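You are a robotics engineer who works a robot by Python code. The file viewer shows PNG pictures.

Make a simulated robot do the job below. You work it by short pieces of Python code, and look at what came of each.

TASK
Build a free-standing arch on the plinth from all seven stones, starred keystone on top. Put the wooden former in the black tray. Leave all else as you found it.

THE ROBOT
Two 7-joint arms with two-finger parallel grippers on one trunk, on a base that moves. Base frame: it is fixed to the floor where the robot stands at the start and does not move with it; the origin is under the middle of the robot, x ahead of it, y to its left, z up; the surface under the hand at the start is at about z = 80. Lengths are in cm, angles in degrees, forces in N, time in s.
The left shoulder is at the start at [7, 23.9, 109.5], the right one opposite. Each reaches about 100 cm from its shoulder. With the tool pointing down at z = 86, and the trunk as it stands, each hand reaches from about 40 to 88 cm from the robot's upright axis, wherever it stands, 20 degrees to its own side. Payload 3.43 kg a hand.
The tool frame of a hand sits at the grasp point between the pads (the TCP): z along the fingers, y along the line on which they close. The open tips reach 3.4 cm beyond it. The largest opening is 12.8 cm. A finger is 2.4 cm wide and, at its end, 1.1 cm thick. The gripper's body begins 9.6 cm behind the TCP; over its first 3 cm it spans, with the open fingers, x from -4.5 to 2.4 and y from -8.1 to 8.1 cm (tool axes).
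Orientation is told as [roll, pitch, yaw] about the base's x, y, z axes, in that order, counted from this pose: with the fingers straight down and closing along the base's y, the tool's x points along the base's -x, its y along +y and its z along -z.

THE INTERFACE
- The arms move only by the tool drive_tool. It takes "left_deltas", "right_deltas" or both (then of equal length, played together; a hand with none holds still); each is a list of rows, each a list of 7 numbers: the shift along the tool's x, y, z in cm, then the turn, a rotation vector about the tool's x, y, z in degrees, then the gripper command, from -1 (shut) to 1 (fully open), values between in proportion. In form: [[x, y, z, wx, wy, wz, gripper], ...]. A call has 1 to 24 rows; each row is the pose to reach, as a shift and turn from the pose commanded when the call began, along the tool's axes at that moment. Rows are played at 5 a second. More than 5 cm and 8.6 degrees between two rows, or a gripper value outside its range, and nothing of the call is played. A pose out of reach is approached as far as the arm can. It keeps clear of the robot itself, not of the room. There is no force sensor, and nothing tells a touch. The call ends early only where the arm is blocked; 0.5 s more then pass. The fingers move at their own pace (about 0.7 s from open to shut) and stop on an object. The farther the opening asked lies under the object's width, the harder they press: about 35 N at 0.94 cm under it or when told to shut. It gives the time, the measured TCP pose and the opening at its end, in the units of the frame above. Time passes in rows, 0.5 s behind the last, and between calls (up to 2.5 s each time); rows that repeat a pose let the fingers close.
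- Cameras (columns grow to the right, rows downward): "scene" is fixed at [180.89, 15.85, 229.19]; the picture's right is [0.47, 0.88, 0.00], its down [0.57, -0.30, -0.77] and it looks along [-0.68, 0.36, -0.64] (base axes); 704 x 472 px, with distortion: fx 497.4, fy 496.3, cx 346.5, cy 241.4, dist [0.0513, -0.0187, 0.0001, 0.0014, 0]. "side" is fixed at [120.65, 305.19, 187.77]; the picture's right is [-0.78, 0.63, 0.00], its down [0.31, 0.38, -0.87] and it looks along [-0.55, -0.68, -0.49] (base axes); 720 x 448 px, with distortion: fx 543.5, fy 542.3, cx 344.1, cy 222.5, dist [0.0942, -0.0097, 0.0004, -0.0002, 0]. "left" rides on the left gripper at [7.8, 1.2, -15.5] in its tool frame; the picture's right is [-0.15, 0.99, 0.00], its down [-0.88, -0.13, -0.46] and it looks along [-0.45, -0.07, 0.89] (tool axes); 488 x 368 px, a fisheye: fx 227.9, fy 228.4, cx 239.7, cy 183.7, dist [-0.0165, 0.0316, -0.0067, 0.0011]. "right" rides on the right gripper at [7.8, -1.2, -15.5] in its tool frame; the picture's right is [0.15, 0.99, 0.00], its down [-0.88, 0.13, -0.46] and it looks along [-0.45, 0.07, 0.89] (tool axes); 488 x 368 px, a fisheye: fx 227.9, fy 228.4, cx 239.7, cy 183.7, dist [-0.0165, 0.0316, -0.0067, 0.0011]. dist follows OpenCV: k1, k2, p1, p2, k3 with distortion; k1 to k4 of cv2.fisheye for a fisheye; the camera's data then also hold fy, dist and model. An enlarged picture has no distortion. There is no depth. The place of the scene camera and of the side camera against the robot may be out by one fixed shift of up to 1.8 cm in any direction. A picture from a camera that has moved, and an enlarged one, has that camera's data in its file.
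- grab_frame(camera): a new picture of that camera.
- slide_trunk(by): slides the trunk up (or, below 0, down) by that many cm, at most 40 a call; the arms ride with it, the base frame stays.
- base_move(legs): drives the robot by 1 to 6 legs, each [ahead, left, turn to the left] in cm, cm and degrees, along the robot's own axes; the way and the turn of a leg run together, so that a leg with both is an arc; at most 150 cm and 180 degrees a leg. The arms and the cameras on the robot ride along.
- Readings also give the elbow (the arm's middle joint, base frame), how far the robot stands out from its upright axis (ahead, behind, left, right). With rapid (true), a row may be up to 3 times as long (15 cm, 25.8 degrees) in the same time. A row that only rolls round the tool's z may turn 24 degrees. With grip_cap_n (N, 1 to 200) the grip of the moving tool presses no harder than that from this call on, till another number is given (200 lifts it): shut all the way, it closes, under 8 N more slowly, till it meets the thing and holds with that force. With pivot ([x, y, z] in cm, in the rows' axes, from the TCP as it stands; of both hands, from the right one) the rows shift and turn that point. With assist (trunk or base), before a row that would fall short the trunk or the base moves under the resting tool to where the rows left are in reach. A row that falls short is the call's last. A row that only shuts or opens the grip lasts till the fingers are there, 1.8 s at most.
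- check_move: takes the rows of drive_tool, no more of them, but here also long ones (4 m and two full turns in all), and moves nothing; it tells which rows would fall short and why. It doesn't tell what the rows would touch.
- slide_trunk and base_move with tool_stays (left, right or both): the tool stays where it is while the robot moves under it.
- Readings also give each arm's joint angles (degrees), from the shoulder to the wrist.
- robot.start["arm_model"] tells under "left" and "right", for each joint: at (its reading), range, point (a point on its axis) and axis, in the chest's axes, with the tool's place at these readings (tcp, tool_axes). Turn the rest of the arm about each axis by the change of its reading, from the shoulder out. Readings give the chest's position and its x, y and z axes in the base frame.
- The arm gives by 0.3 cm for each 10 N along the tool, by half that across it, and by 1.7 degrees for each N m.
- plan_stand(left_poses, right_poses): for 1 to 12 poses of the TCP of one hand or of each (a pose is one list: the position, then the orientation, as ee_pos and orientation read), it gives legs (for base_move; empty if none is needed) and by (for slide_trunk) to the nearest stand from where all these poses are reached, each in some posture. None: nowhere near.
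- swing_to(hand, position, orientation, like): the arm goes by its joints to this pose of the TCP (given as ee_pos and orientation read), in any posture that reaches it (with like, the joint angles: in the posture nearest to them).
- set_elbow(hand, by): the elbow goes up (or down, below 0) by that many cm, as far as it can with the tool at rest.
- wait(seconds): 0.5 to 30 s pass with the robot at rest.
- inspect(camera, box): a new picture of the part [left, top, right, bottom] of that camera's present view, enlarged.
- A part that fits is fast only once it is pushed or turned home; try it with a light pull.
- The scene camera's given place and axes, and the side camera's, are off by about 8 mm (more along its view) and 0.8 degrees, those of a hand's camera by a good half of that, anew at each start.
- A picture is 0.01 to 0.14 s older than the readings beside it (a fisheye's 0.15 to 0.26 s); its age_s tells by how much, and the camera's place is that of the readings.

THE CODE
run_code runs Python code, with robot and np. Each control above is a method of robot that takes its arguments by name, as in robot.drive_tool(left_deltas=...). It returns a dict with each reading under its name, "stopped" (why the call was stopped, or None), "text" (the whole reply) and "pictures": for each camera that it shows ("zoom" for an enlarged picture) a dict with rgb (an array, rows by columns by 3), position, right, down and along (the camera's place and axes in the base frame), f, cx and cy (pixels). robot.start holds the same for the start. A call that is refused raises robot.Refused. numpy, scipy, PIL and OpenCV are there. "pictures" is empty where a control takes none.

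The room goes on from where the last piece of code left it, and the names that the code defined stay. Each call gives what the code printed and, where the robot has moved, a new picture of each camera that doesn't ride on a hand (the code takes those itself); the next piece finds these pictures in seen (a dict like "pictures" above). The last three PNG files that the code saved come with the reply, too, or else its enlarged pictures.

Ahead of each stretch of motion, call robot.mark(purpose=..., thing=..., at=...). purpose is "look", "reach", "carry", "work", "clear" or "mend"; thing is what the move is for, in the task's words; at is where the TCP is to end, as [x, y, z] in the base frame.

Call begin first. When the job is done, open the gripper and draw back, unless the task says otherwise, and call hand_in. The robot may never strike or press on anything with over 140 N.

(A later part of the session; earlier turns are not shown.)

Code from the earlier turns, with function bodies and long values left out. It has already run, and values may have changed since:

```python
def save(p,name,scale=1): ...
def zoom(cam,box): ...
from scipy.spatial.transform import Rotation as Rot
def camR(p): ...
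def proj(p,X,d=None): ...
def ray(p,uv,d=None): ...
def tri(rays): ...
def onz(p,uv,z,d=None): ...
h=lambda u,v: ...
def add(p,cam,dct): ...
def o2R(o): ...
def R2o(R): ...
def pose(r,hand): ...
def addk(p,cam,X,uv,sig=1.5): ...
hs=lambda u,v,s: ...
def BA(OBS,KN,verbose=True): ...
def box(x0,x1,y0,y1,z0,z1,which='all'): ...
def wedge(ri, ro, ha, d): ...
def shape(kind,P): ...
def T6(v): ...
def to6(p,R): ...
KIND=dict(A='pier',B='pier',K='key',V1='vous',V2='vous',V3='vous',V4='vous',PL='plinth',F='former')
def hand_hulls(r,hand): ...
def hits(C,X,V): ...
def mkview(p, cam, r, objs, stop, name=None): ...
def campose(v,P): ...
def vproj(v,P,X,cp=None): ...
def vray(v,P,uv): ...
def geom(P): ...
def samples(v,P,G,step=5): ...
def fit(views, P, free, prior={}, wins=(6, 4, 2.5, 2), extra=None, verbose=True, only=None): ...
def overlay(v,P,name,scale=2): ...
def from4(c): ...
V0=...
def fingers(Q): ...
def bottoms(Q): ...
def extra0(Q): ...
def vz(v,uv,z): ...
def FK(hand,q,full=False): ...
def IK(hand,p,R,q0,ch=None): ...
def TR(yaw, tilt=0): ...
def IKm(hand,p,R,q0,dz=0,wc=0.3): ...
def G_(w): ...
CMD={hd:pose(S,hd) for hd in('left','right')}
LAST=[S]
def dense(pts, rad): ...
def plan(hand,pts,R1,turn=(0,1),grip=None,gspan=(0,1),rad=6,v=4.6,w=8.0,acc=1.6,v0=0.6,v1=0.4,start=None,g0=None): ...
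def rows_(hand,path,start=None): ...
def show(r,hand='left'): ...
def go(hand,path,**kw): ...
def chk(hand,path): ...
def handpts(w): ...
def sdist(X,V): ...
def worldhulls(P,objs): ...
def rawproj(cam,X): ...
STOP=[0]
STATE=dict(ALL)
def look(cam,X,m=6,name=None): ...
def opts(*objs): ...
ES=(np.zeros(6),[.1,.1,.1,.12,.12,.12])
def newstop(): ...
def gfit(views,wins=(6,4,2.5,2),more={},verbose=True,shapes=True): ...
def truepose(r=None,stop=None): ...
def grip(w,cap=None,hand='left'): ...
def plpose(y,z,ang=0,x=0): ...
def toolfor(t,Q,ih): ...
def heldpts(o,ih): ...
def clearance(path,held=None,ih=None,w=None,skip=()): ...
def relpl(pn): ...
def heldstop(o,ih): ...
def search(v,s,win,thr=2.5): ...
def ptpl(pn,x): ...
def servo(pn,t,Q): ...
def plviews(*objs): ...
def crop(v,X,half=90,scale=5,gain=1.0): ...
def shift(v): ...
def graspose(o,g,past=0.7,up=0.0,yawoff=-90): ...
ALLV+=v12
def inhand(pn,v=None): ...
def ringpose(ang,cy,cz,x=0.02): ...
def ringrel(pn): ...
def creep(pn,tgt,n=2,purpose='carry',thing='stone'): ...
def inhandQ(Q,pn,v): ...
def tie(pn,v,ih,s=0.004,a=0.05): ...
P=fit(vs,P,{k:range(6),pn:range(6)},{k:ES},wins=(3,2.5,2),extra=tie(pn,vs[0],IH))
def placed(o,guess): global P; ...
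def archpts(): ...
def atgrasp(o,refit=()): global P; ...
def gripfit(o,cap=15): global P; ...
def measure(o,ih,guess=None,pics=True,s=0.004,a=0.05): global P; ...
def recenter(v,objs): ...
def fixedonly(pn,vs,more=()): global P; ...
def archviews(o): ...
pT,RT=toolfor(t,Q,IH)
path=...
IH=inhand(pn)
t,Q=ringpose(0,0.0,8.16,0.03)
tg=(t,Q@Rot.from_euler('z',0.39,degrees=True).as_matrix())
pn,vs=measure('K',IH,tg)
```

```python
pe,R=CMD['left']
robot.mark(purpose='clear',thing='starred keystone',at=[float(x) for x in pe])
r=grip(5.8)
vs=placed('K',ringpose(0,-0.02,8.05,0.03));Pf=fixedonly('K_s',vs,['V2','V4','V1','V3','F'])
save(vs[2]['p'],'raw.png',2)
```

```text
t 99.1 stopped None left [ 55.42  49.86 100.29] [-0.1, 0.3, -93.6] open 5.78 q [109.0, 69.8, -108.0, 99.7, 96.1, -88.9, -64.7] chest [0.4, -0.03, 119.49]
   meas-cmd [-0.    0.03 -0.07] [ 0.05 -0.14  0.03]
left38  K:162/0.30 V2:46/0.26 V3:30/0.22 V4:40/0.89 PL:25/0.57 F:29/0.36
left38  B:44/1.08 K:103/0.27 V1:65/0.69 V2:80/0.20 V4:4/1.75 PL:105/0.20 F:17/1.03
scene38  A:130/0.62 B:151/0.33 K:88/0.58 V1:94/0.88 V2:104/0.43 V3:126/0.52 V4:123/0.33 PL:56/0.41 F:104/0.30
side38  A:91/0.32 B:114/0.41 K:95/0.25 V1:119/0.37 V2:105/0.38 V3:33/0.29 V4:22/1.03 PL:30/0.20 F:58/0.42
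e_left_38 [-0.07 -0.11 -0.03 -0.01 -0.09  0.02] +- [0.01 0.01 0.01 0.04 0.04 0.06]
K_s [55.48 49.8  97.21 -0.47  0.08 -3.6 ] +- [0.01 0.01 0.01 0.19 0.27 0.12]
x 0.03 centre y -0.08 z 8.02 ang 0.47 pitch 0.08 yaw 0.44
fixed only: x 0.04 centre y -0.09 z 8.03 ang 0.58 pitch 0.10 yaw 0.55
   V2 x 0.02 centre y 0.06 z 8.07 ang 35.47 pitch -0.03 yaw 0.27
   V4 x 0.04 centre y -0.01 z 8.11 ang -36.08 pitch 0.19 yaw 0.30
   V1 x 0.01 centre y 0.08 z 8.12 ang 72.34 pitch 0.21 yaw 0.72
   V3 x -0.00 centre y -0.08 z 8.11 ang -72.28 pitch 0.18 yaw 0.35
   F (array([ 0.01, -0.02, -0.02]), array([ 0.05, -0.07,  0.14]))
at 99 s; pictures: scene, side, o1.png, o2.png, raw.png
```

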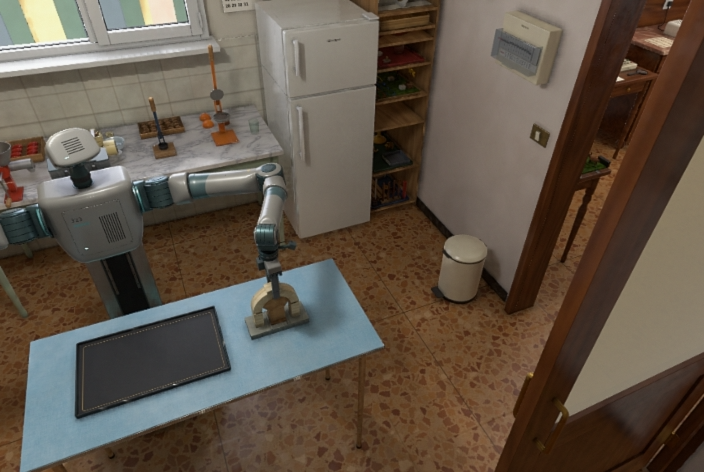

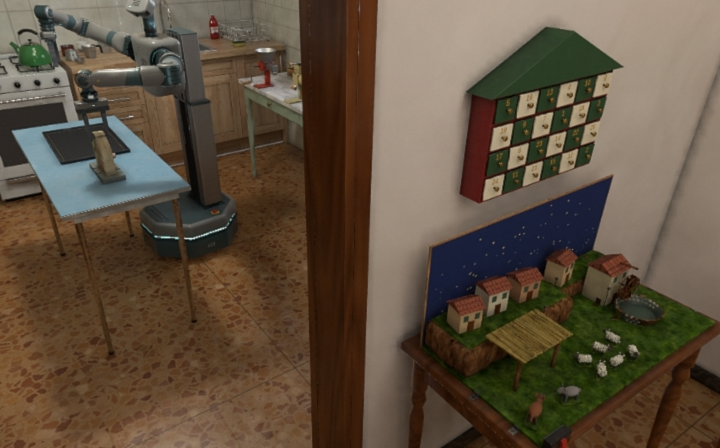

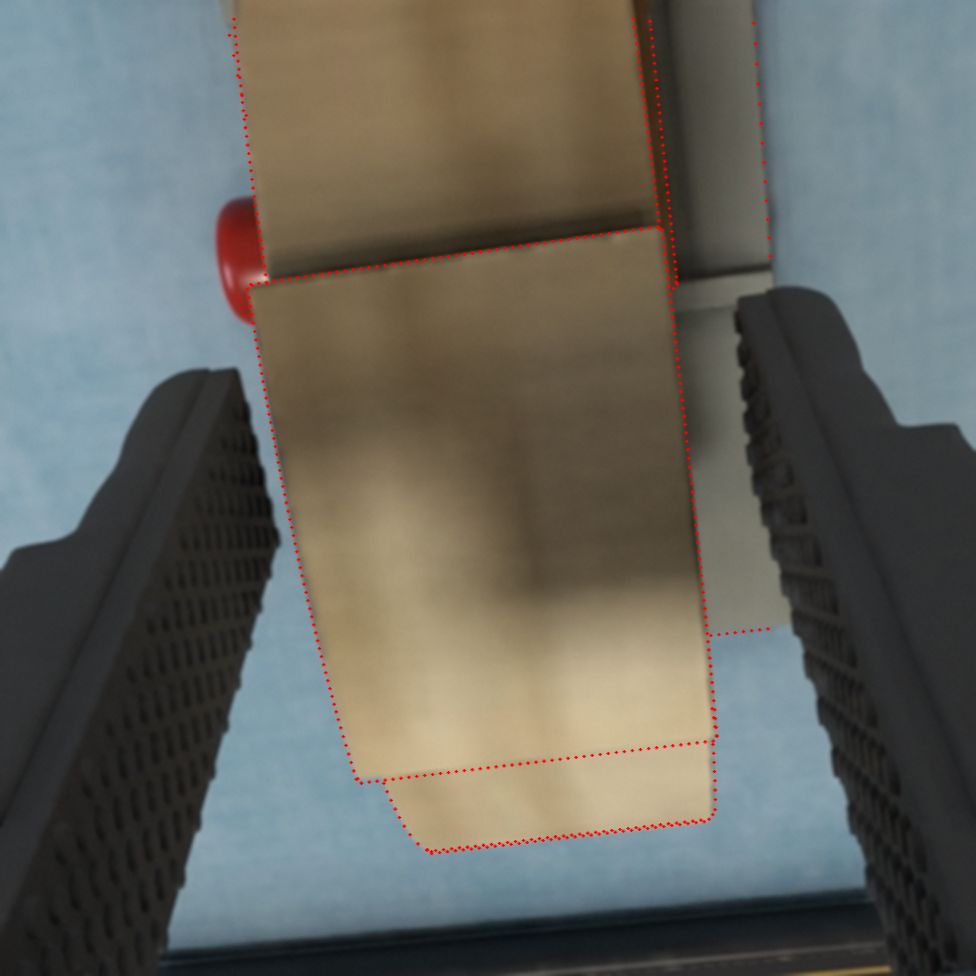

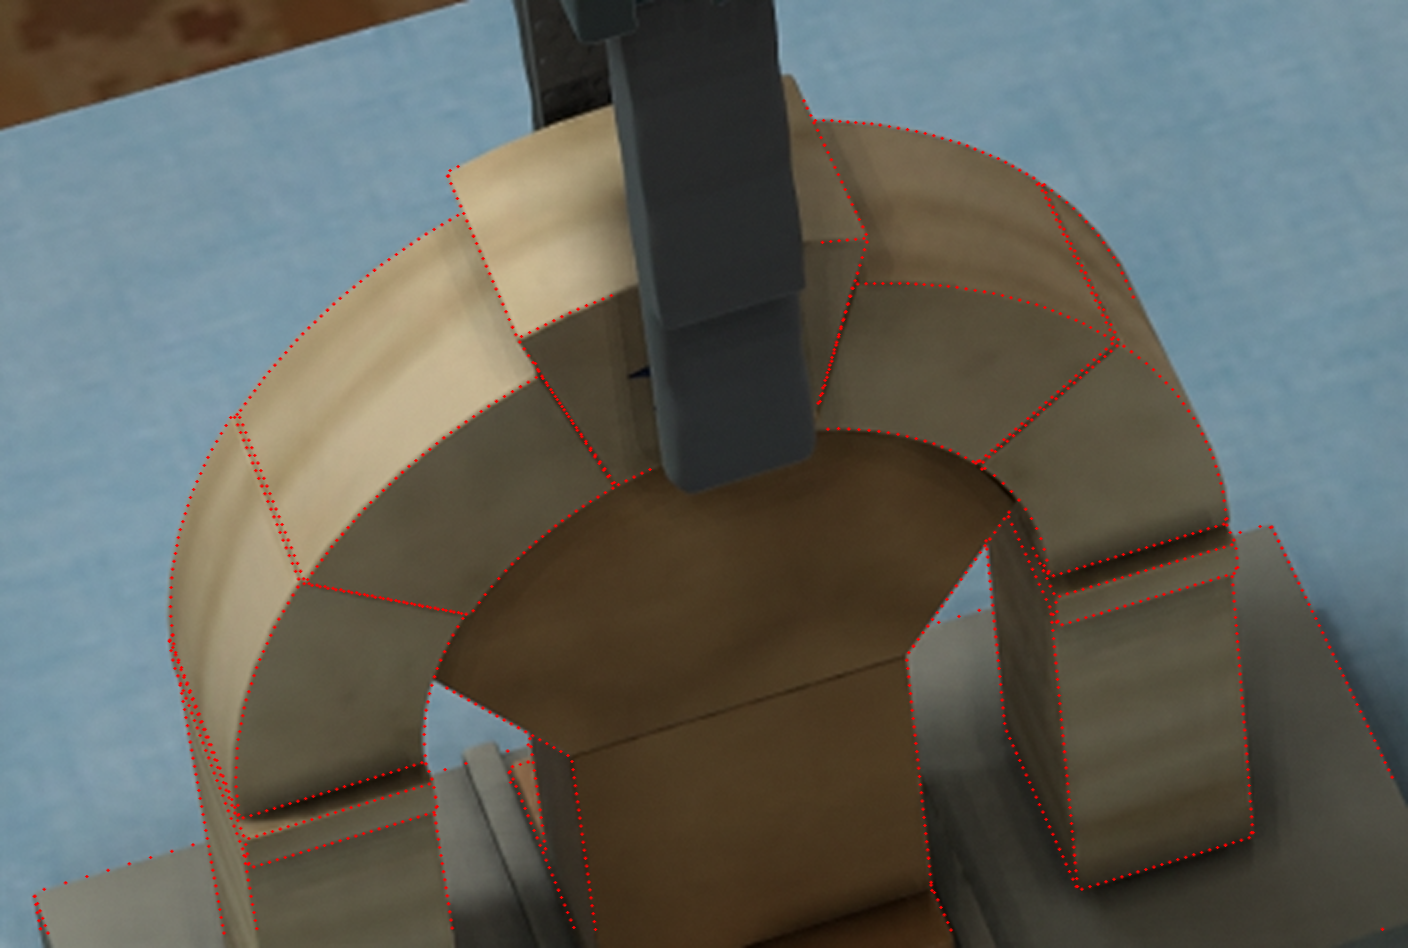

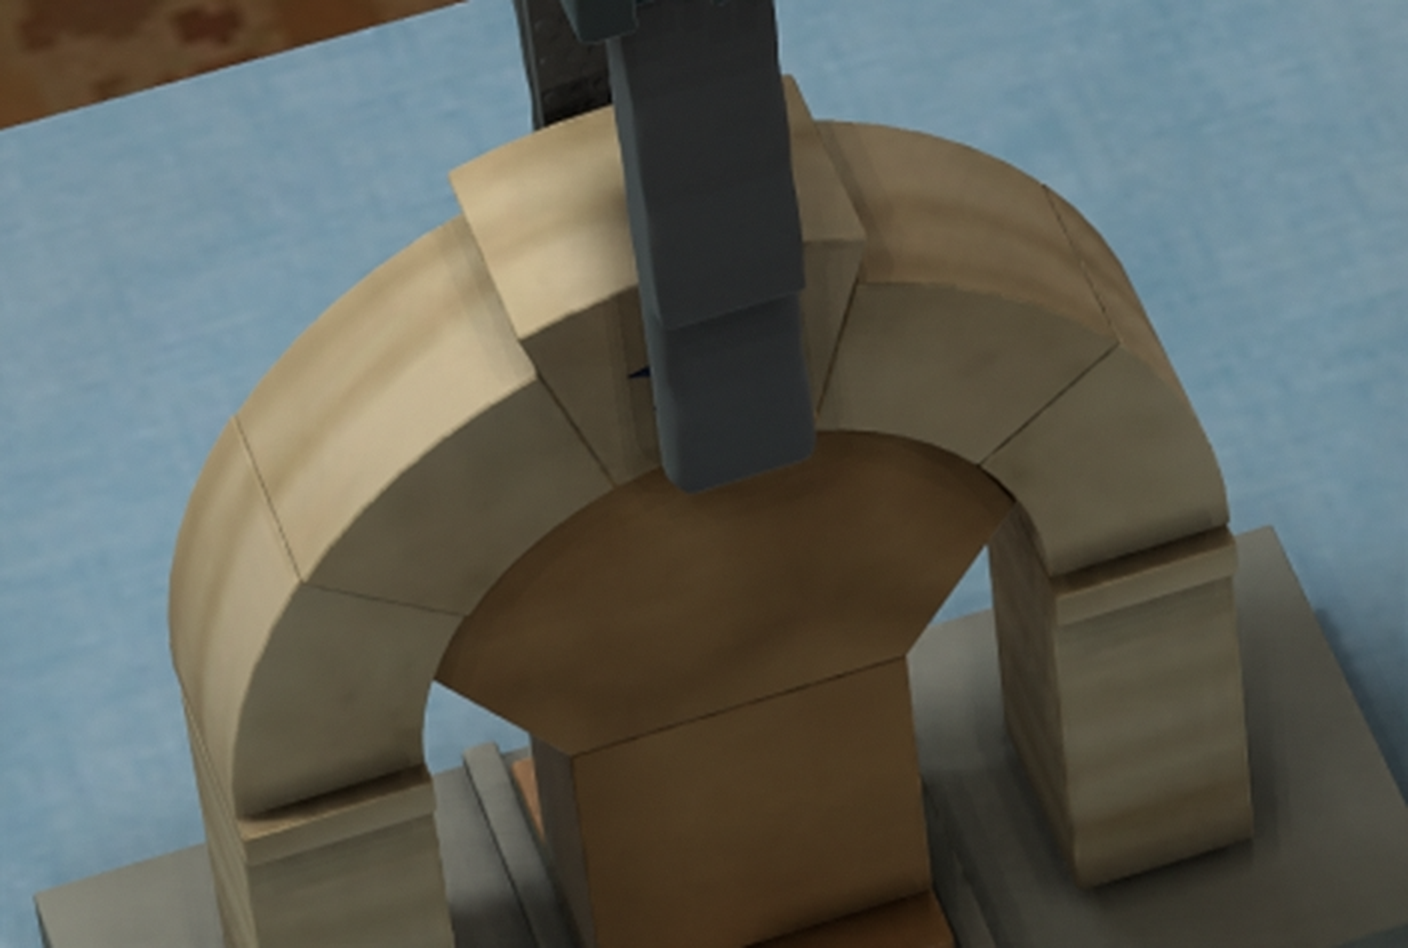

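```python
for q in('V2','V4','V1','V3','F'): P[STATE[q]]=Pf[STATE[q]]
def onpl(v,uv,z):
    C,d=vray(v,P,uv);t,R=T6(P['PL']);C=R.T@(C-t);d=R.T@d;return C+d*(z-C[2])/d[2]
print('rails',[onpl(V0[0],h(*u),0.35) for u in[(470,443),(490,438),(582,731),(604,725),(849,646),(873,640)]])
print('rails left cam',[onpl(V0[5],h(*u),0.35) for u in[(292,309),(313,307),(528,292),(549,291)]])
print('rail top side',tri([vray(V0[0],P,h(873,640)),vray(V0[3],P,h(565,637))])-P['PL'][:3])
ch=np.array(LAST[0]['chest position']);qc=np.array(LAST[0]['left_joint angles'])
def FP(tilt,tip,back=0,up=0):
    R=TR(P['PL'][5],tilt);return plpose(-0.02,tip[1]+up,0,tip[0]-back)[0]-3.4*R[:,2],R
for tilt in(40,50,60):
    for back in(0,7):
        p,R=FP(tilt,(0.3,3.0),back)
        for q0 in(qc,np.array([60,85,-100,130,20,-40,80.])):
            q,e=IK('left',p,R,q0,ch);print(tilt,back,np.round(q),round(e,2),np.round(FK('left',q,True)[2][3]+ch))
pe,R0_=CMD['left']
for tilt in(45,58):
    pF,RF=FP(tilt,(0.3,3.0));pH,_=FP(tilt,(0.3,3.0),6,2)
    path=plan('left',[pe+[0,0,5.5],[44,51,103],pH+[-2,0,1.5],pH],RF,turn=(0.15,0.85),grip=G_(7.1),gspan=(0.3,0.7),rad=[3,7,3],v=4,acc=1.2,v0=0.5,v1=0.2)
    clearance(path);chk('left',path)
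    full=path[1::2]+[(pF,RF,0),(FP(tilt,(0.3,3.0),9,2)[0],RF,0),(np.array([54,18,89.]),RF,0),(np.array([56,14,85.]),RF,0)]
    print(robot.check_move(left_deltas=rows_('left',full))['text'])
```

```text
rails [array([-4.96, -3.59,  0.35]), array([-4.93, -3.08,  0.35]), array([ 4.98, -3.63,  0.35]), array([ 5.01, -3.1 ,  0.35]), array([4.92, 3.08, 0.35]), array([4.97, 3.67, 0.35])]
rails left cam [array([-4.91, -3.64,  0.35]), array([-4.92, -3.03,  0.35]), array([-4.94,  3.13,  0.35]), array([-4.92,  3.73,  0.35])]
rail top side [5.21 3.31 0.36]
40 0 [  92.   88. -117.  121.   44.  -38.   52.] 0.0 [ 11.  66. 118.]
40 0 [ 69.  89. -93. 121.  45. -39.  51.] 0.0 [ 11.  66. 118.]
40 7 [ 129.  106. -147.  129.   48.  -48.   36.] 0.0 [  1.  65. 111.]
40 7 [ 61.  97. -91. 129.  37. -35.  56.] 0.0 [  5.  67. 121.]
50 0 [  97.   91. -128.  123.   18.  -30.   72.] 0.01 [  9.  67. 118.]
50 0 [ 64.  91. -96. 123.  17. -30.  73.] 0.0 [  9.  67. 118.]
50 7 [ 124.  110. -147.  130.   33.  -36.   43.] 0.01 [ -2.  65. 110.]
50 7 [  63.   99. -101.  130.    5.  -28.   81.] 0.0 [  4.  66. 121.]
60 0 [  88.   91. -128.  123.  161.   30.  -76.] 0.0 [  9.  67. 118.]
60 0 [  61.   91. -101.  123.  -20.  -30.  105.] 0.0 [  9.  67. 118.]
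60 7 [  81.  100. -125.  129.  152.   29.  -74.] 0.0 [  2.  66. 119.]
60 7 [  69.   98. -114.  129.  -31.  -30.  111.] 0.0 [  3.  66. 120.]
18 rows K:0.7/z98.0 K:0.7/z100.3 K:2.2/z101.7 K:2.0/z101.2 K:1.7/z100.6 K:1.7/z100.1 K:1.6/z99.5 K:1.8/z98.7 K:2.7/z97.8 K:3.5/z96.7 K:4.0/z95.5 K:4.4/z94.3 K:4.7/z92.9 F:3.7/z91.4 F:2.4/z89.2 F:2.4/z87.5 F:2.4/z86.5 A:2.4/z86.2
18 rows: every row is in reach
left hand would fall short: row 12 (row 12: joint 4 at its end (1 is at the shoulder); short by 17.1 cm and 0.0 degrees; another posture of the arm reaches the last pose; with assist the robot looks for a place from which the rows are in reach)
19 rows K:0.7/z98.0 K:0.7/z100.2 K:2.2/z101.7 K:2.0/z101.1 K:1.8/z100.6 K:1.6/z100.0 K:1.5/z99.4 K:1.6/z98.7 K:2.3/z97.9 K:3.0/z96.9 K:3.6/z95.9 K:4.1/z94.8 K:4.4/z93.7 F:4.5/z92.5 F:3.5/z91.1 F:2.4/z89.0 F:2.4/z87.3 F:2.4/z86.3 F:2.4/z86.0
19 rows: every row is in reach
left hand would fall short: row 12 (row 12: joint 4 at its end (1 is at the shoulder); short by 19.4 cm and 0.0 degrees; another posture of the arm reaches the last pose; with assist the robot looks for a place from which the rows are in reach)
at 99 s; pictures: scene, side
```

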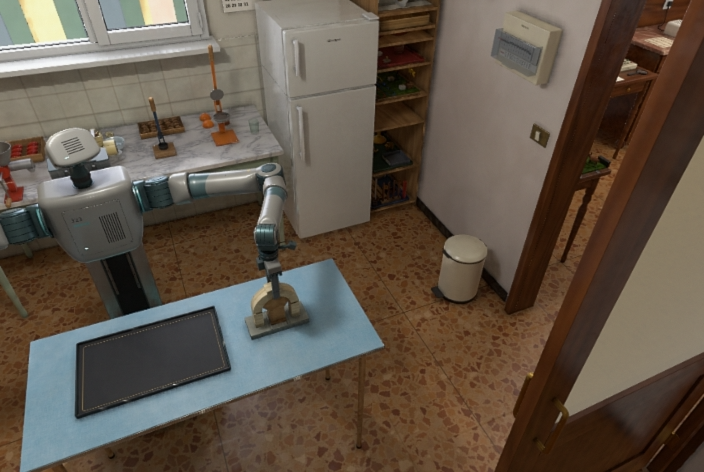

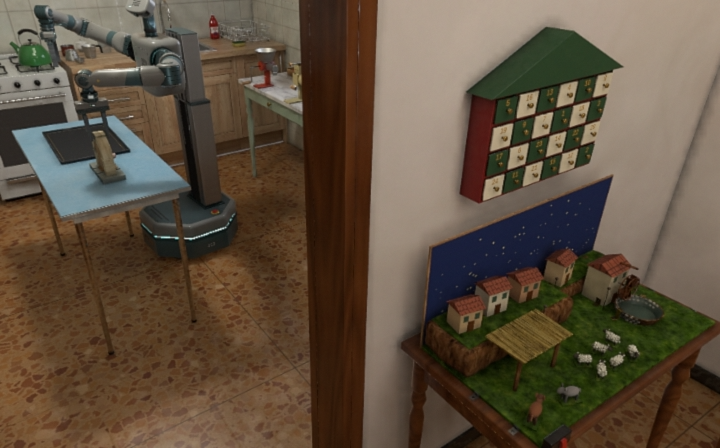

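```python
TILT=50;pF,RF=FP(TILT,(0.3,2.8));pH,_=FP(TILT,(0.3,2.8),4.0,1.2)
path=plan('left',[pe+[0,0,7],[43.5,50.7,103],pH+[-3.5,0.25,2.5],pH],RF,turn=(0.2,0.85),grip=G_(6.9),gspan=(0.3,0.7),rad=[3.5,7,3],v=4,acc=1.2,v0=0.5,v1=0.2)
clearance(path);chk('left',path);print(pH,pF)
RP=TR(-60,TILT);pP=np.array([54,8,85.5])
full=path[1::2]+[(pF,RF,0),(FP(TILT,(0.3,2.8),9.5,2)[0],RF,0),(np.array([44,36,92.]),TR(-40,TILT),0),(pP+[0,0,4],RP,0),(pP,RP,0)]
print(robot.check_move(left_deltas=rows_('left',full))['text'])
```

```text
19 rows K:0.7/z98.0 K:0.7/z100.3 K:3.3/z103.0 K:2.9/z102.3 K:2.4/z101.5 K:2.0/z100.7 K:2.0/z99.9 K:2.2/z98.9 K:3.0/z97.8 K:3.6/z96.6 K:4.0/z95.4 K:4.3/z94.1 K:4.4/z92.9 F:3.4/z91.5 F:2.9/z89.7 F:2.3/z87.6 A:1.9/z86.2 A:1.3/z85.4 A:0.9/z85.1
19 rows: every row is in reach
[49.16 50.25 88.21] [53.15 49.97 87.01]
every row is in reach
at 99 s; pictures: scene, side
```

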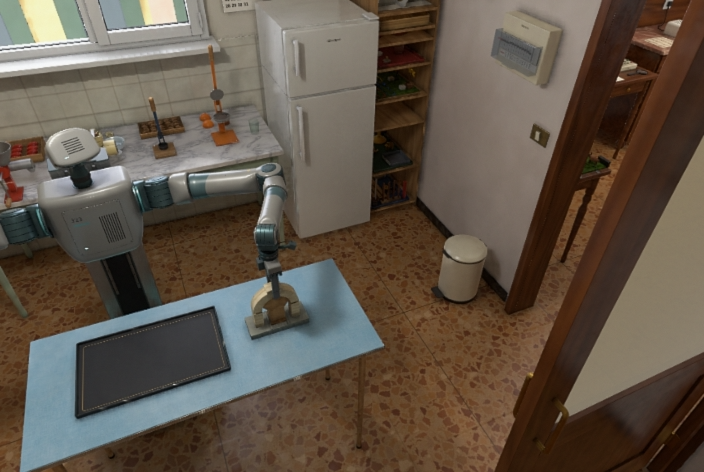

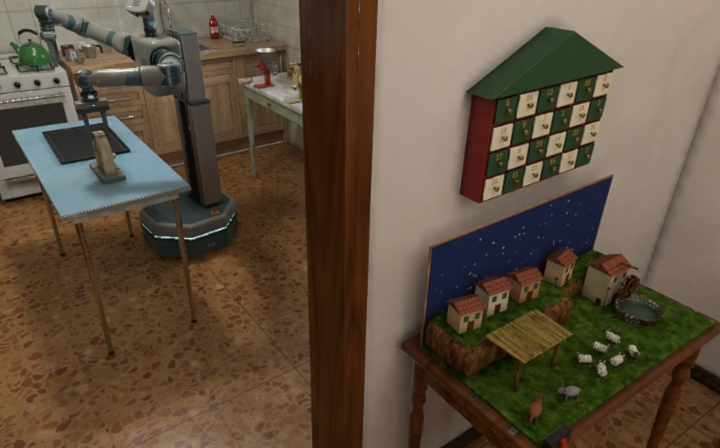

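```python
path=plan('left',[pe+[0,0,7.5],[43.0,50.7,104],pH+[-3.5,0.25,2.5],pH],RF,turn=(0.2,0.85),grip=G_(6.9),gspan=(0.3,0.7),rad=[3.5,7,3],v=4,acc=1.2,v0=0.5,v1=0.2)
clearance(path)
robot.mark(purpose='reach',thing='wooden former',at=[float(x) for x in pH])
r=go('left',path)
def toolpl(v):
    b=inhandQ(P,'PL',v);R=b[1].T;p=-R@b[0];return p,R
def formerviews():
    X=opts('A','B','F','K')
    vs=[look('left',opts('F'),m=10),look('left',opts('F','A','B','PL')),look('scene',X,m=2),look('side',X,m=2)]
    for v in vs[2:]: recenter(v,['PL','A','B'])
    return vs
k=newstop();vs=formerviews();ALLV.extend(vs)
P=fit(vs[:2],P,{k:range(6)},{k:ES},wins=(16,12,8,4,2.5,2))
p,R=toolpl(vs[0]);print('tcp in plinth frame',p,'tip',p+3.4*R[:,2]+0.05*R[:,1],'y axis',np.degrees(R[:,1]),'z',R[:,2])
overlay(vs[0],P,'o1.png');overlay(vs[1],P,'o2.png');overlay(vs[2],P,'o3.png')
```

```text
20 rows K:0.7/z98.0 K:0.7/z100.1 K:3.4/z103.1 K:3.8/z103.3 K:3.3/z102.5 K:2.9/z101.8 K:2.7/z101.0 K:2.5/z100.2 K:3.0/z99.1 K:3.7/z98.0 K:4.2/z96.7 K:4.5/z95.5 K:4.6/z94.2 K:4.6/z92.8 F:3.4/z91.3 F:2.6/z89.4 F:2.3/z87.4 A:1.8/z86.1 A:1.3/z85.4 A:0.9/z85.1
t 103.7 stopped None left [49.19 50.26 88.19] [0.5, -50.0, -4.4] open 6.93 q [118.4, 101.4, -143.8, 128.8, 27.7, -34.6, 55.1] chest [0.27, 0.07, 119.53]
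   meas-cmd [ 0.03  0.01 -0.02] [ 0.32 -0.02  0.03]
left39  A:37/0.40 B:77/0.28 V3:2/0.77 PL:60/0.26 F:162/0.46
left39  A:40/0.41 B:48/0.29 V3:1/0.26 PL:170/0.16 F:103/0.35
e_left_39 [-0.23  0.06 -0.17 -0.06  0.06  0.06] +- [0.02 0.01 0.01 0.05 0.09 0.08]
tcp in plinth frame [-6.5   0.02  6.16] tip [-3.9   0.08  3.97] y axis [-0.   57.3   0.23] z [ 0.77  0.   -0.64]
at 104 s; pictures: scene, side, o1.png, o2.png, o3.png
```

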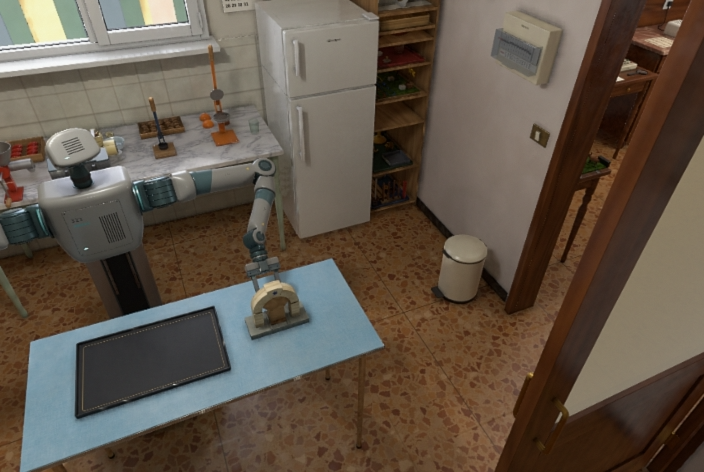

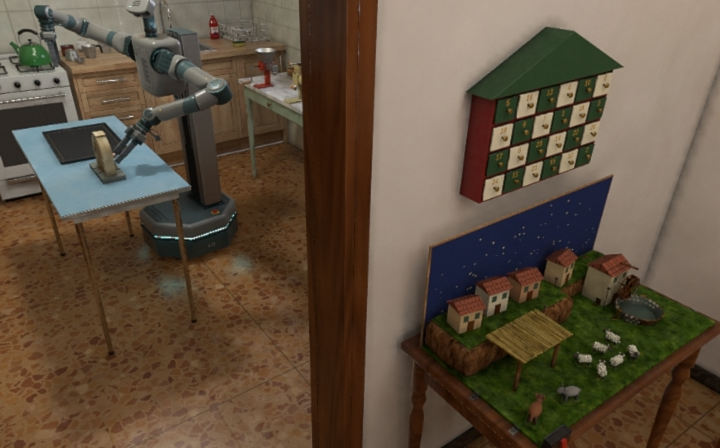

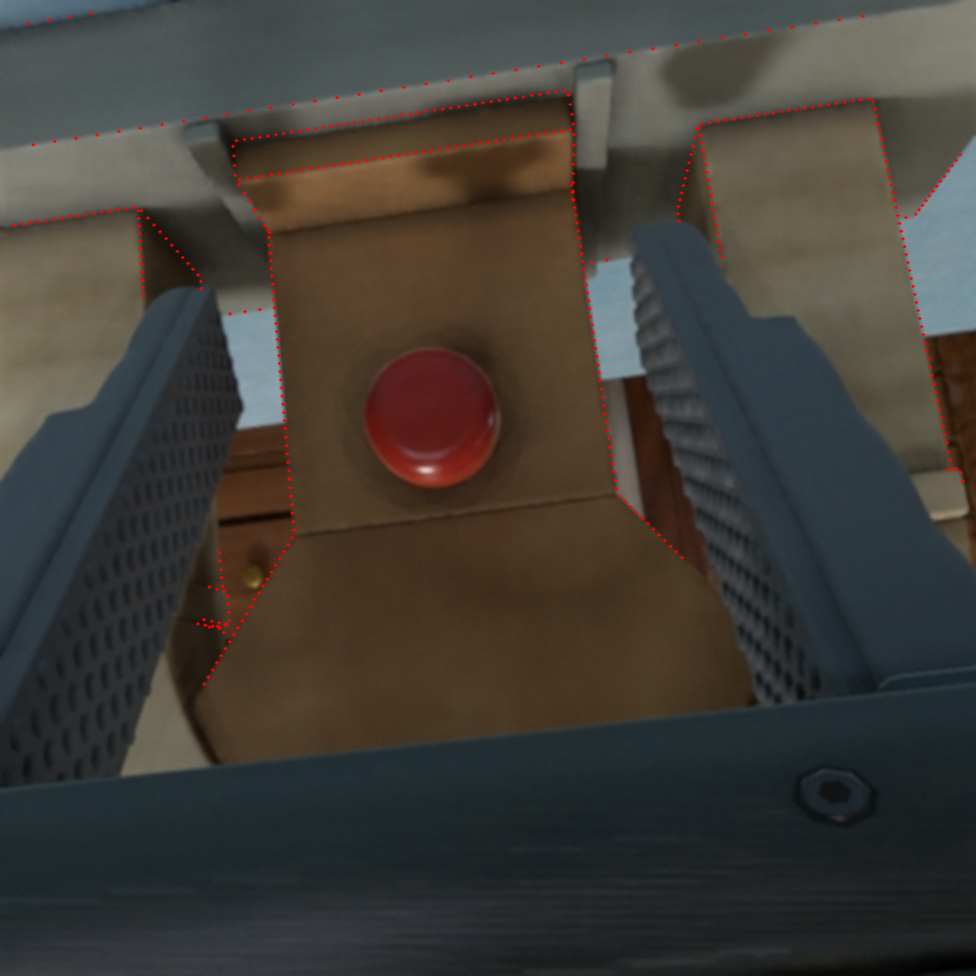

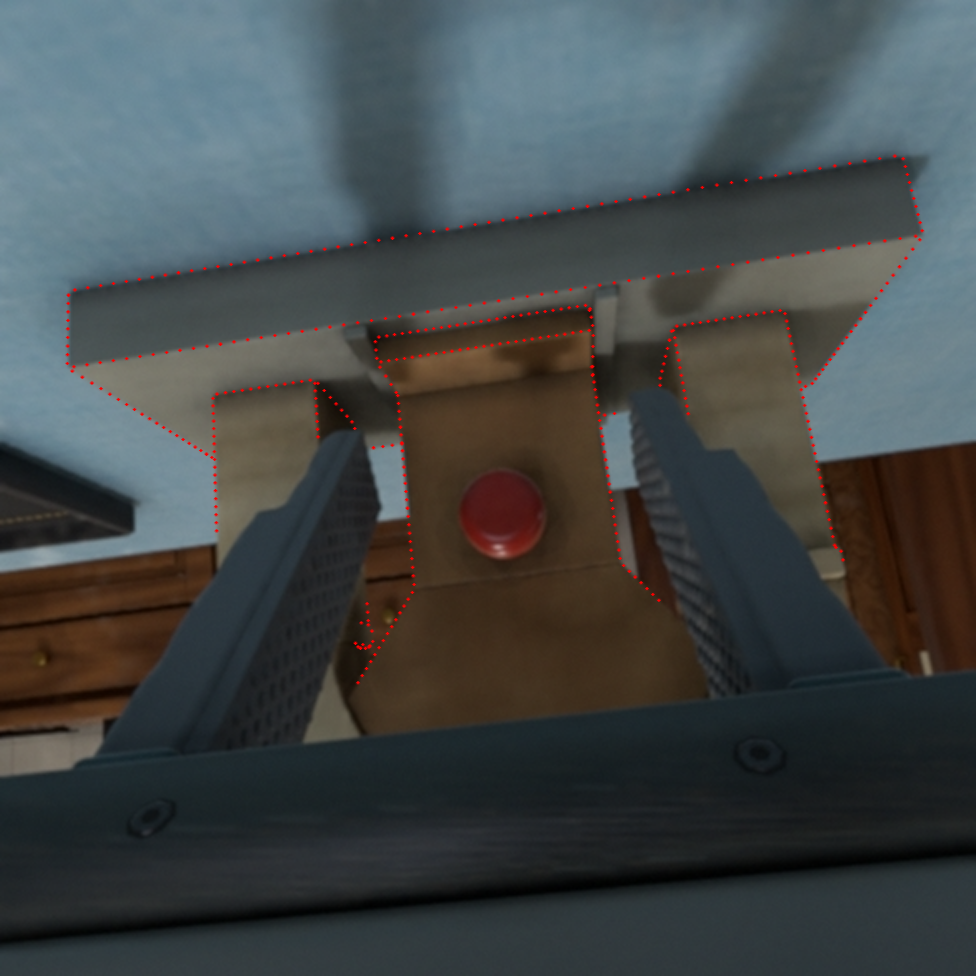

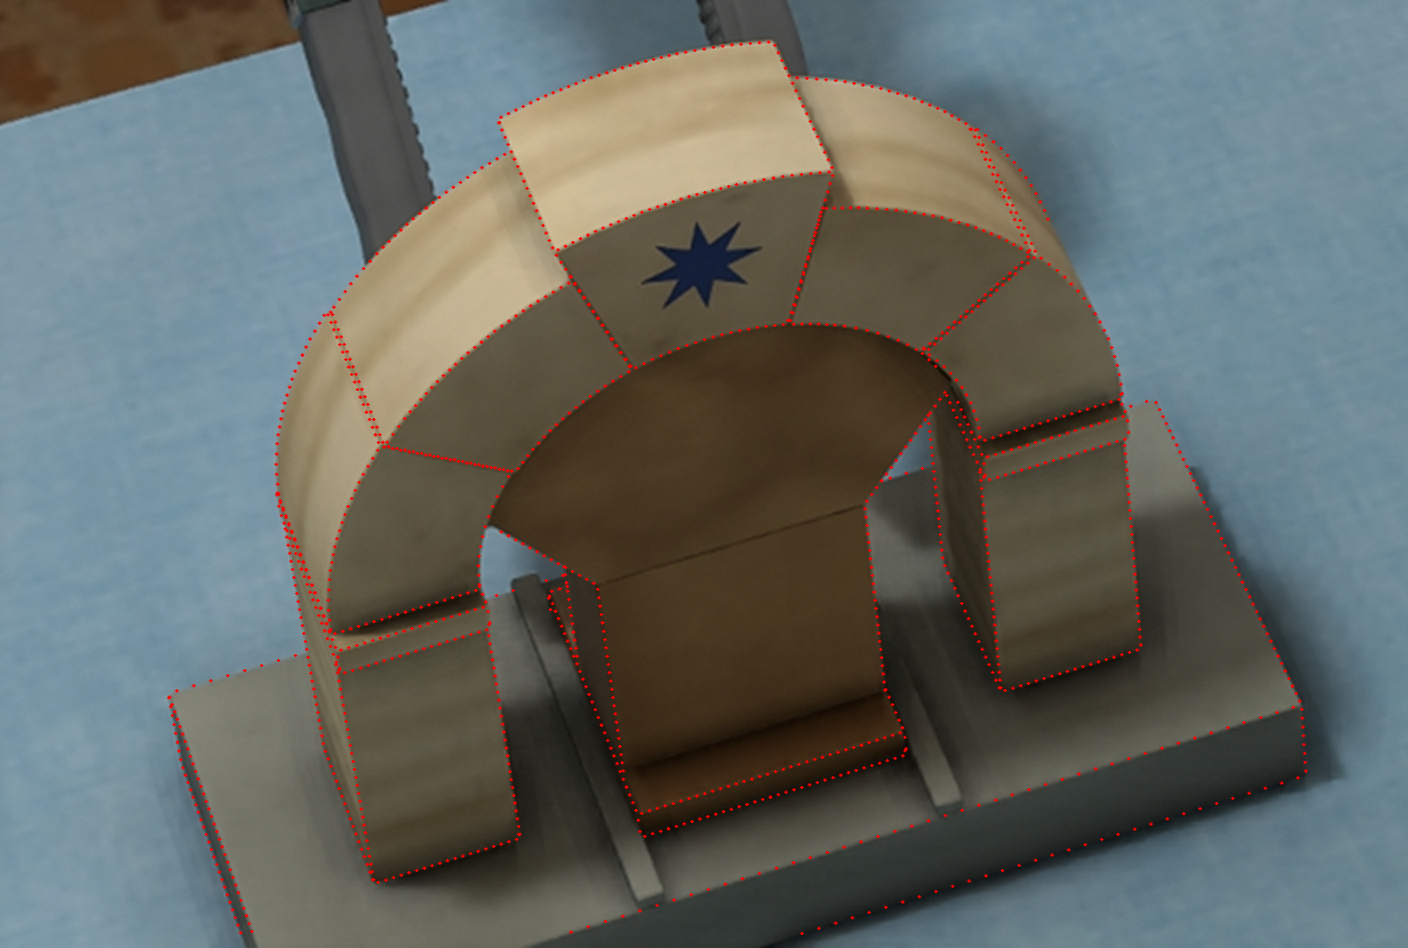

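```python
def plvec(v): return T6(P['PL'])[1]@np.array(v,float)
pc,Rc=CMD['left'];Rn=Rot.from_rotvec(plvec([-np.radians(0.23),0,0])).as_matrix()@Rc
pF=pc+plvec([4.2,-0.10,-1.15])
path=plan('left',[pF],Rn,turn=(0,0.3),v=1.2,acc=0.5,v0=0.4,v1=0.15)
robot.mark(purpose='reach',thing='wooden former',at=[float(x) for x in pF])
r=go('left',path)
def atformer(fitF=True,guess=None,arch=False,pics=True):
    global P
    k=newstop();fn='F_%d'%STOP[0];P[fn]=P[STATE['F']].copy() if guess is None else to6(*guess);STATE['F']=fn
    vs=formerviews();ALLV.extend(vs)
    P=fit(vs[:2],P,{k:range(6)},{k:ES},wins=(16,12,8,4,2.5),verbose=False,only=['PL','A','B'])
    P=fit(vs,P,{k:range(6),fn:range(6)},{k:ES,fn:(P[fn].copy(),[1,1,1,2,2,2])},wins=(10,6,4,2.5,2))
    p,R=toolpl(vs[0]);print('pads centre',p+2.2*R[:,2]+0.05*R[:,1],'y axis (deg)',np.degrees(R[:,1])[[0,2]],'tilt',np.degrees(np.arctan2(R[0,2],-R[2,2])));print('former',relpl(fn))
    if arch:
        qs=['A','V3','V4','K','V2','V1','B'];Pk=P
        P=fit(vs[2:],P,{STATE[q]:range(6) for q in qs},{STATE[q]:(P[STATE[q]].copy(),[.3,.3,.3,.3,.3,.3]) for q in qs},wins=(4,3,2.5,2),verbose=False)
        for q in qs: print('  ',q,ringrel(STATE[q]) if KIND[q]!='pier' else relpl(STATE[q]))
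        P=Pk
    if pics: overlay(vs[0],P,'o1.png');overlay(vs[2],P,'o2.png');overlay(vs[3],P,'o3.png')
    return vs
vs=atformer(arch=True)
```

```text
t 105.2 stopped None left [53.39 49.81 87.07] [-0.4, -49.7, -3.9] open 6.93 q [116.6, 90.4, -147.8, 123.2, 17.7, -31.0, 72.3] chest [0.31, 0.02, 119.8]
   meas-cmd [ 0.05 -0.05  0.01] [-0.01  0.3  -0.16]
left40  A:34/0.22 B:112/0.29 V1:8/0.75 PL:60/0.26 F:153/0.40
left40  A:44/0.28 B:68/0.23 V1:5/0.39 PL:170/0.18 F:92/0.47
scene40  A:163/0.31 B:128/0.27 K:120/0.36 V1:72/0.33 V2:87/0.31 V3:100/0.40 V4:95/0.27 PL:174/0.29 F:154/0.54
side40  A:73/0.25 B:152/0.24 K:82/0.30 V1:86/0.38 V2:75/0.21 V3:26/0.19 V4:31/0.88 PL:161/0.14 F:91/0.27
e_left_40 [-0.22  0.06 -0.14  0.01  0.03  0.01] +- [0.01 0.01 0.01 0.05 0.1  0.08]
F_40 [55.43 49.82 82.01  0.    0.13 -3.9 ] +- [0.02 0.01 0.01 0.11 0.17 0.19]
pads centre [-0.6  -0.01  3.54] y axis (deg) [-0.02 -0.23] tilt 49.659103055212206
former (array([-0.02, -0.01, -0.01]), array([0.  , 0.13, 0.15]))
   A (array([ 0.01, -7.12,  7.99]), array([0.04, 0.03, 0.11]))
   V3 x 0.00 centre y -0.07 z 8.11 ang -72.23 pitch 0.15 yaw 0.31
   V4 x 0.06 centre y -0.01 z 8.12 ang -36.08 pitch 0.18 yaw 0.22
   K x 0.04 centre y -0.07 z 8.02 ang 0.30 pitch 0.14 yaw 0.47
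   V2 x 0.02 centre y 0.05 z 8.08 ang 35.46 pitch -0.08 yaw 0.24
   V1 x 0.01 centre y 0.08 z 8.13 ang 72.40 pitch 0.24 yaw 0.71
   B (array([0.04, 7.11, 8.01]), array([-0.01, -0.11, -0.02]))
at 105 s; pictures: scene, side, o1.png, o2.png, o3.png
```

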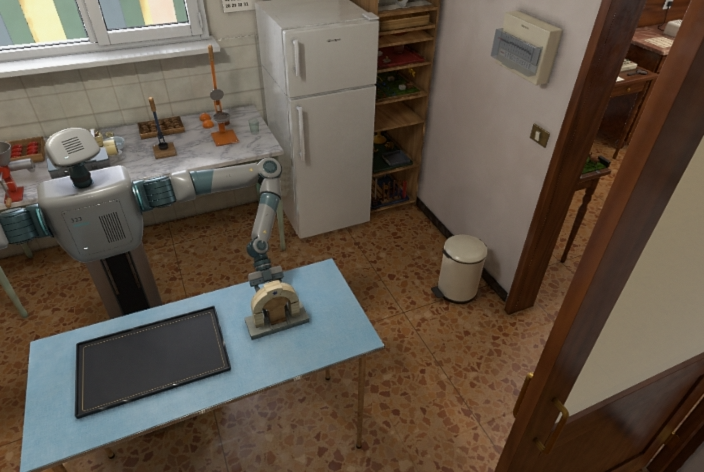

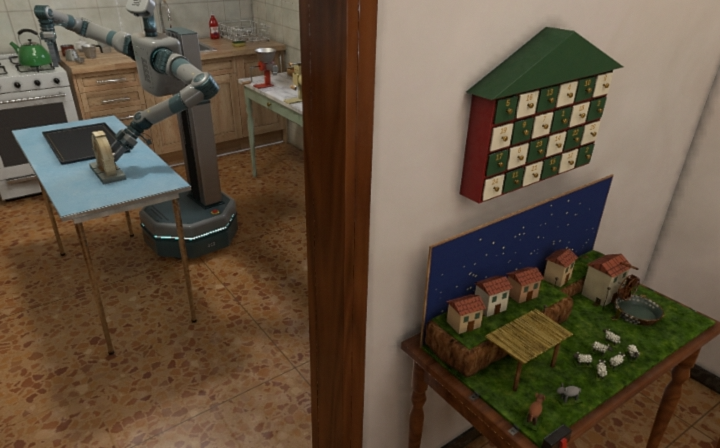

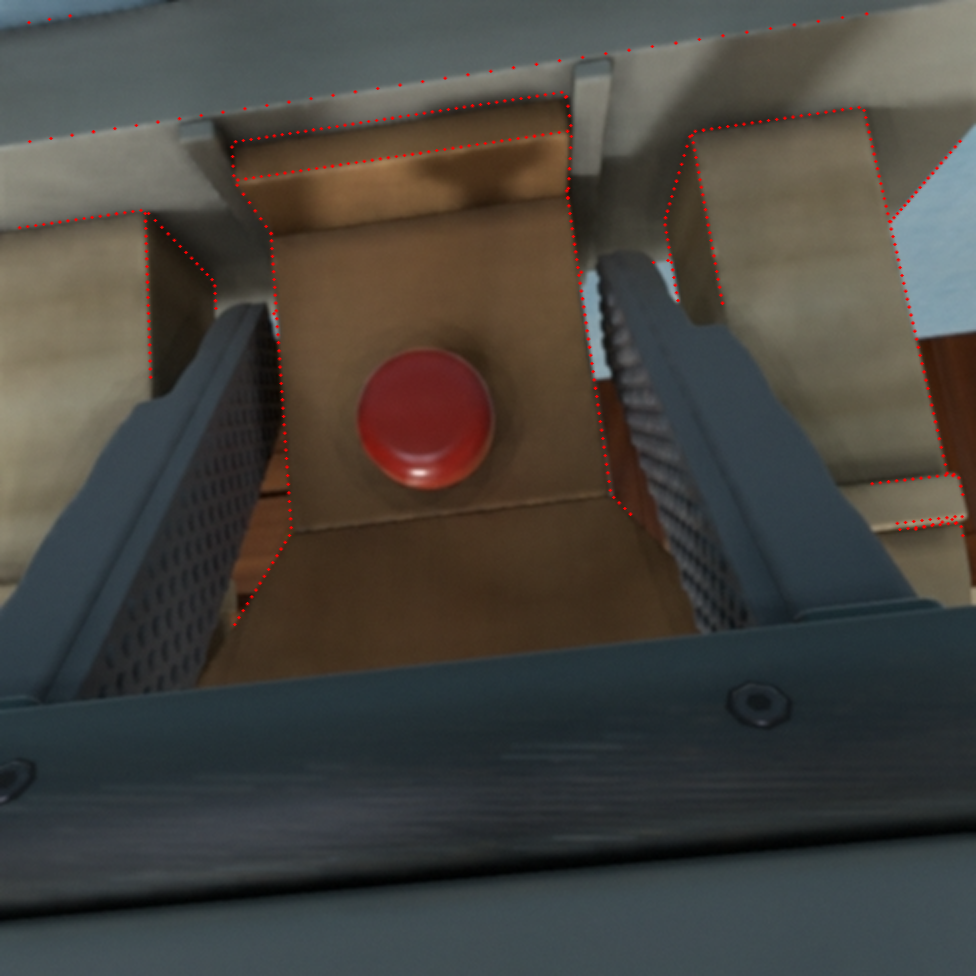

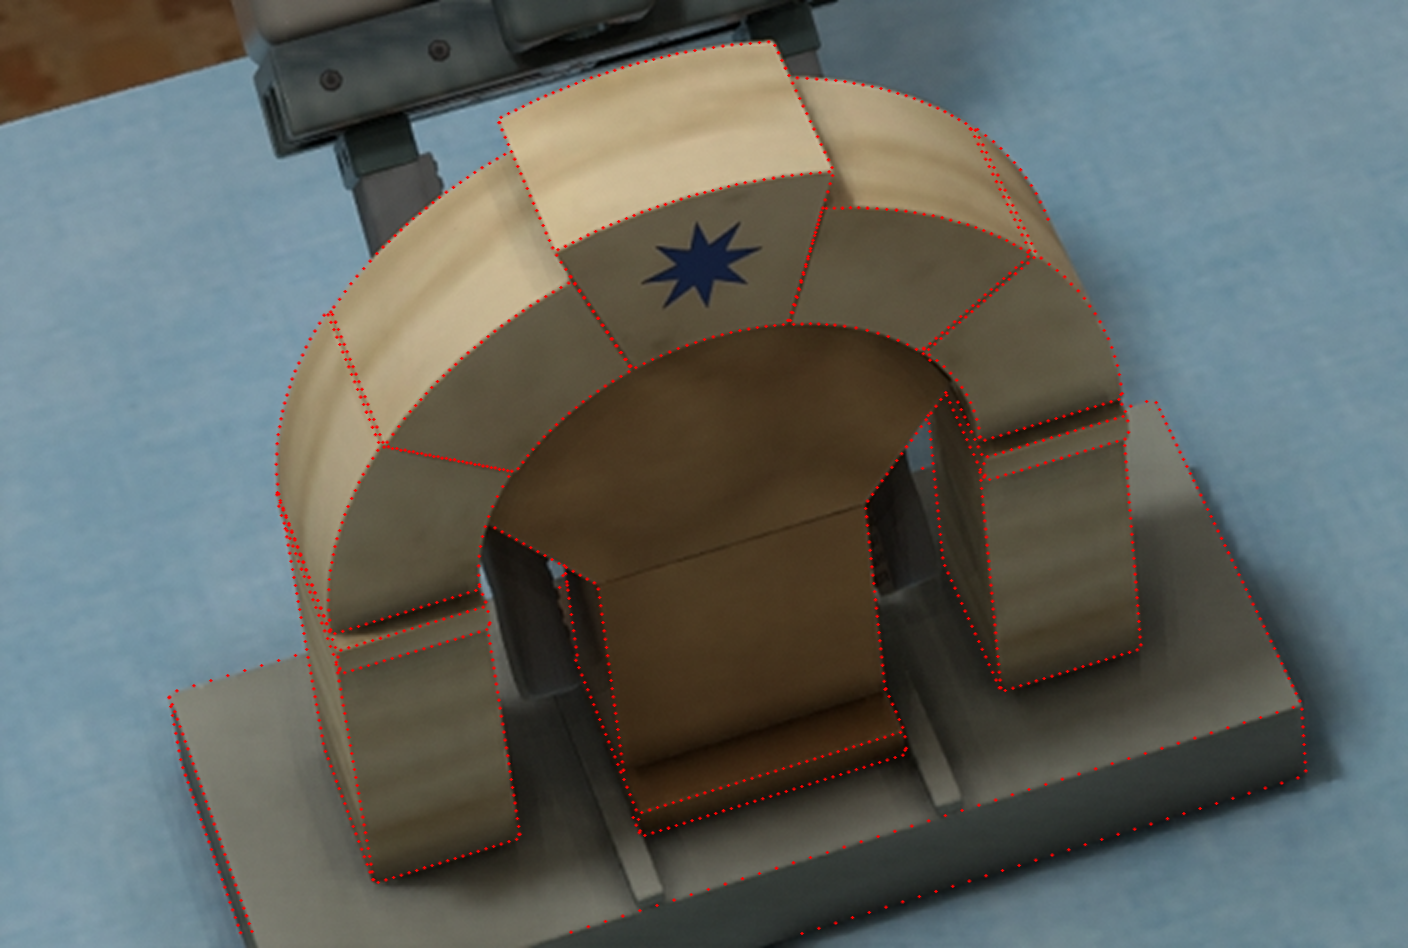

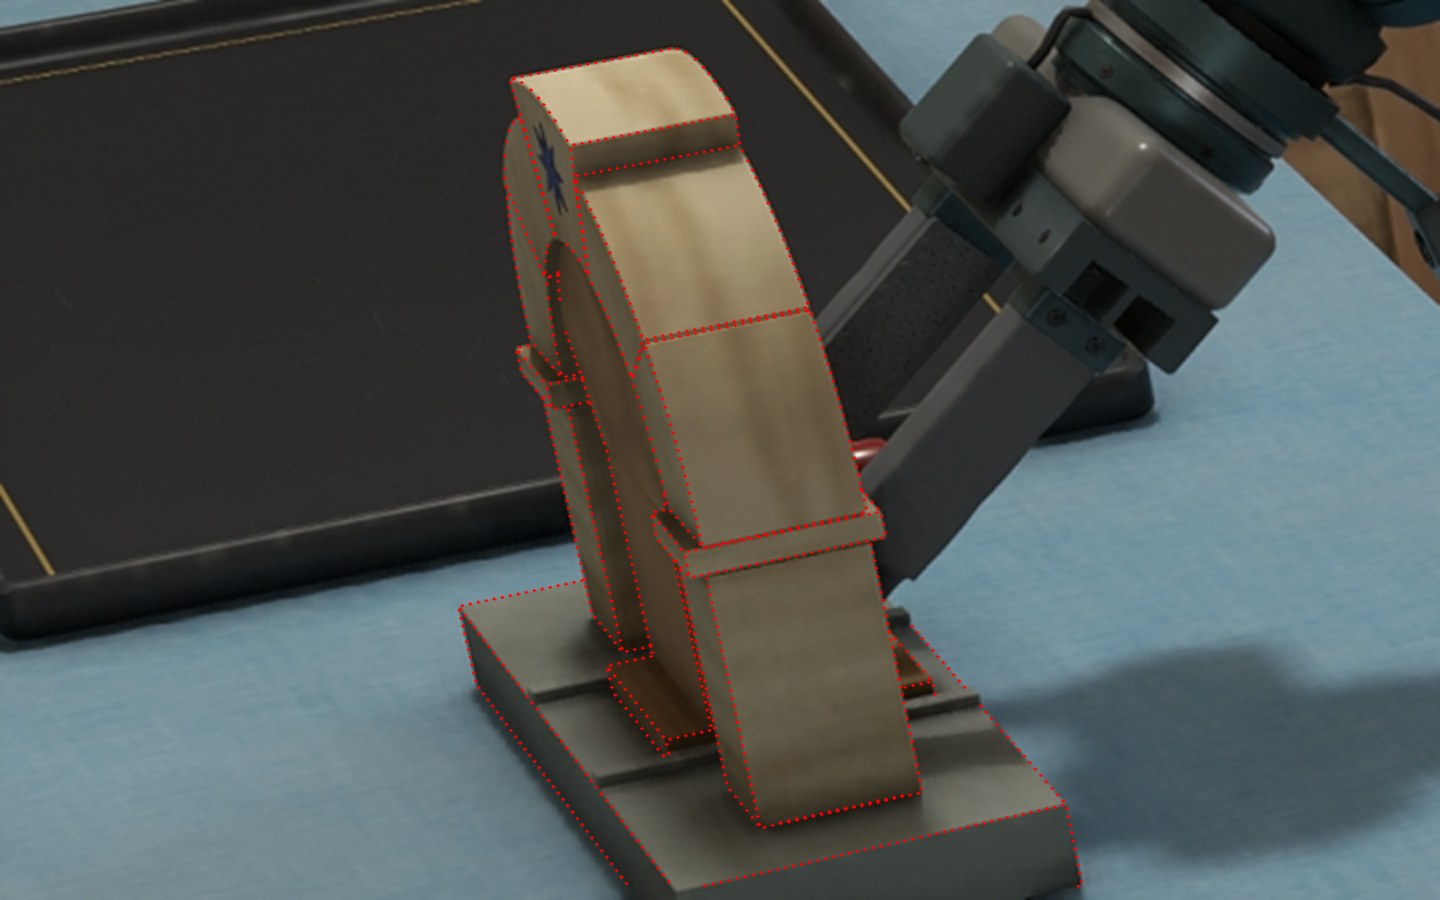

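```python
r=grip(0,cap=25)
vs=atformer(arch=True);IHF=inhand(STATE['F']);print(IHF[0])
```

```text
t 106.5 stopped None left [53.39 49.81 87.06] [-0.3, -50.1, -3.9] open 5.97 q [116.3, 90.4, -147.7, 123.2, 16.7, -30.7, 73.1] chest [0.27, 0.01, 119.81]
   meas-cmd [ 0.05 -0.05 -0.  ] [ 0.03 -0.1  -0.09]
left41  A:38/0.28 B:121/0.37 V1:13/0.70 PL:59/0.36 F:115/0.32
left41  A:49/0.15 B:76/0.27 V1:8/0.47 PL:171/0.18 F:68/0.59
scene41  A:163/0.28 B:127/0.30 K:121/0.40 V1:72/0.41 V2:84/0.31 V3:99/0.40 V4:95/0.26 PL:174/0.29 F:149/0.45
side41  A:74/0.16 B:152/0.27 K:83/0.35 V1:87/0.38 V2:79/0.21 V3:26/0.19 V4:31/1.18 PL:162/0.14 F:94/0.38
e_left_41 [-0.17  0.03 -0.23 -0.01  0.04  0.05] +- [0.01 0.01 0.01 0.05 0.1  0.08]
F_41 [55.48 49.83 82.01 -0.02  0.07 -4.04] +- [0.02 0.01 0.01 0.12 0.18 0.19]
pads centre [-0.52  0.01  3.53] y axis (deg) [ 0.06 -0.24] tilt 50.02513750385143
former (array([ 0.03,  0.01, -0.01]), array([-0.02,  0.07,  0.01]))
   A (array([ 0.01, -7.12,  8.  ]), array([0.04, 0.02, 0.12]))
   V3 x 0.00 centre y -0.07 z 8.11 ang -72.23 pitch 0.14 yaw 0.33
   V4 x 0.06 centre y -0.00 z 8.12 ang -36.08 pitch 0.20 yaw 0.20
   K x 0.03 centre y -0.07 z 8.02 ang 0.28 pitch 0.13 yaw 0.47
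   V2 x 0.02 centre y 0.05 z 8.08 ang 35.46 pitch -0.08 yaw 0.23
   V1 x 0.01 centre y 0.08 z 8.13 ang 72.41 pitch 0.24 yaw 0.69
   B (array([0.04, 7.11, 8.01]), array([-0.01, -0.11, -0.  ]))
[2.37 0.06 4.9 ]
at 107 s; pictures: scene, side, o1.png, o2.png, o3.png
```

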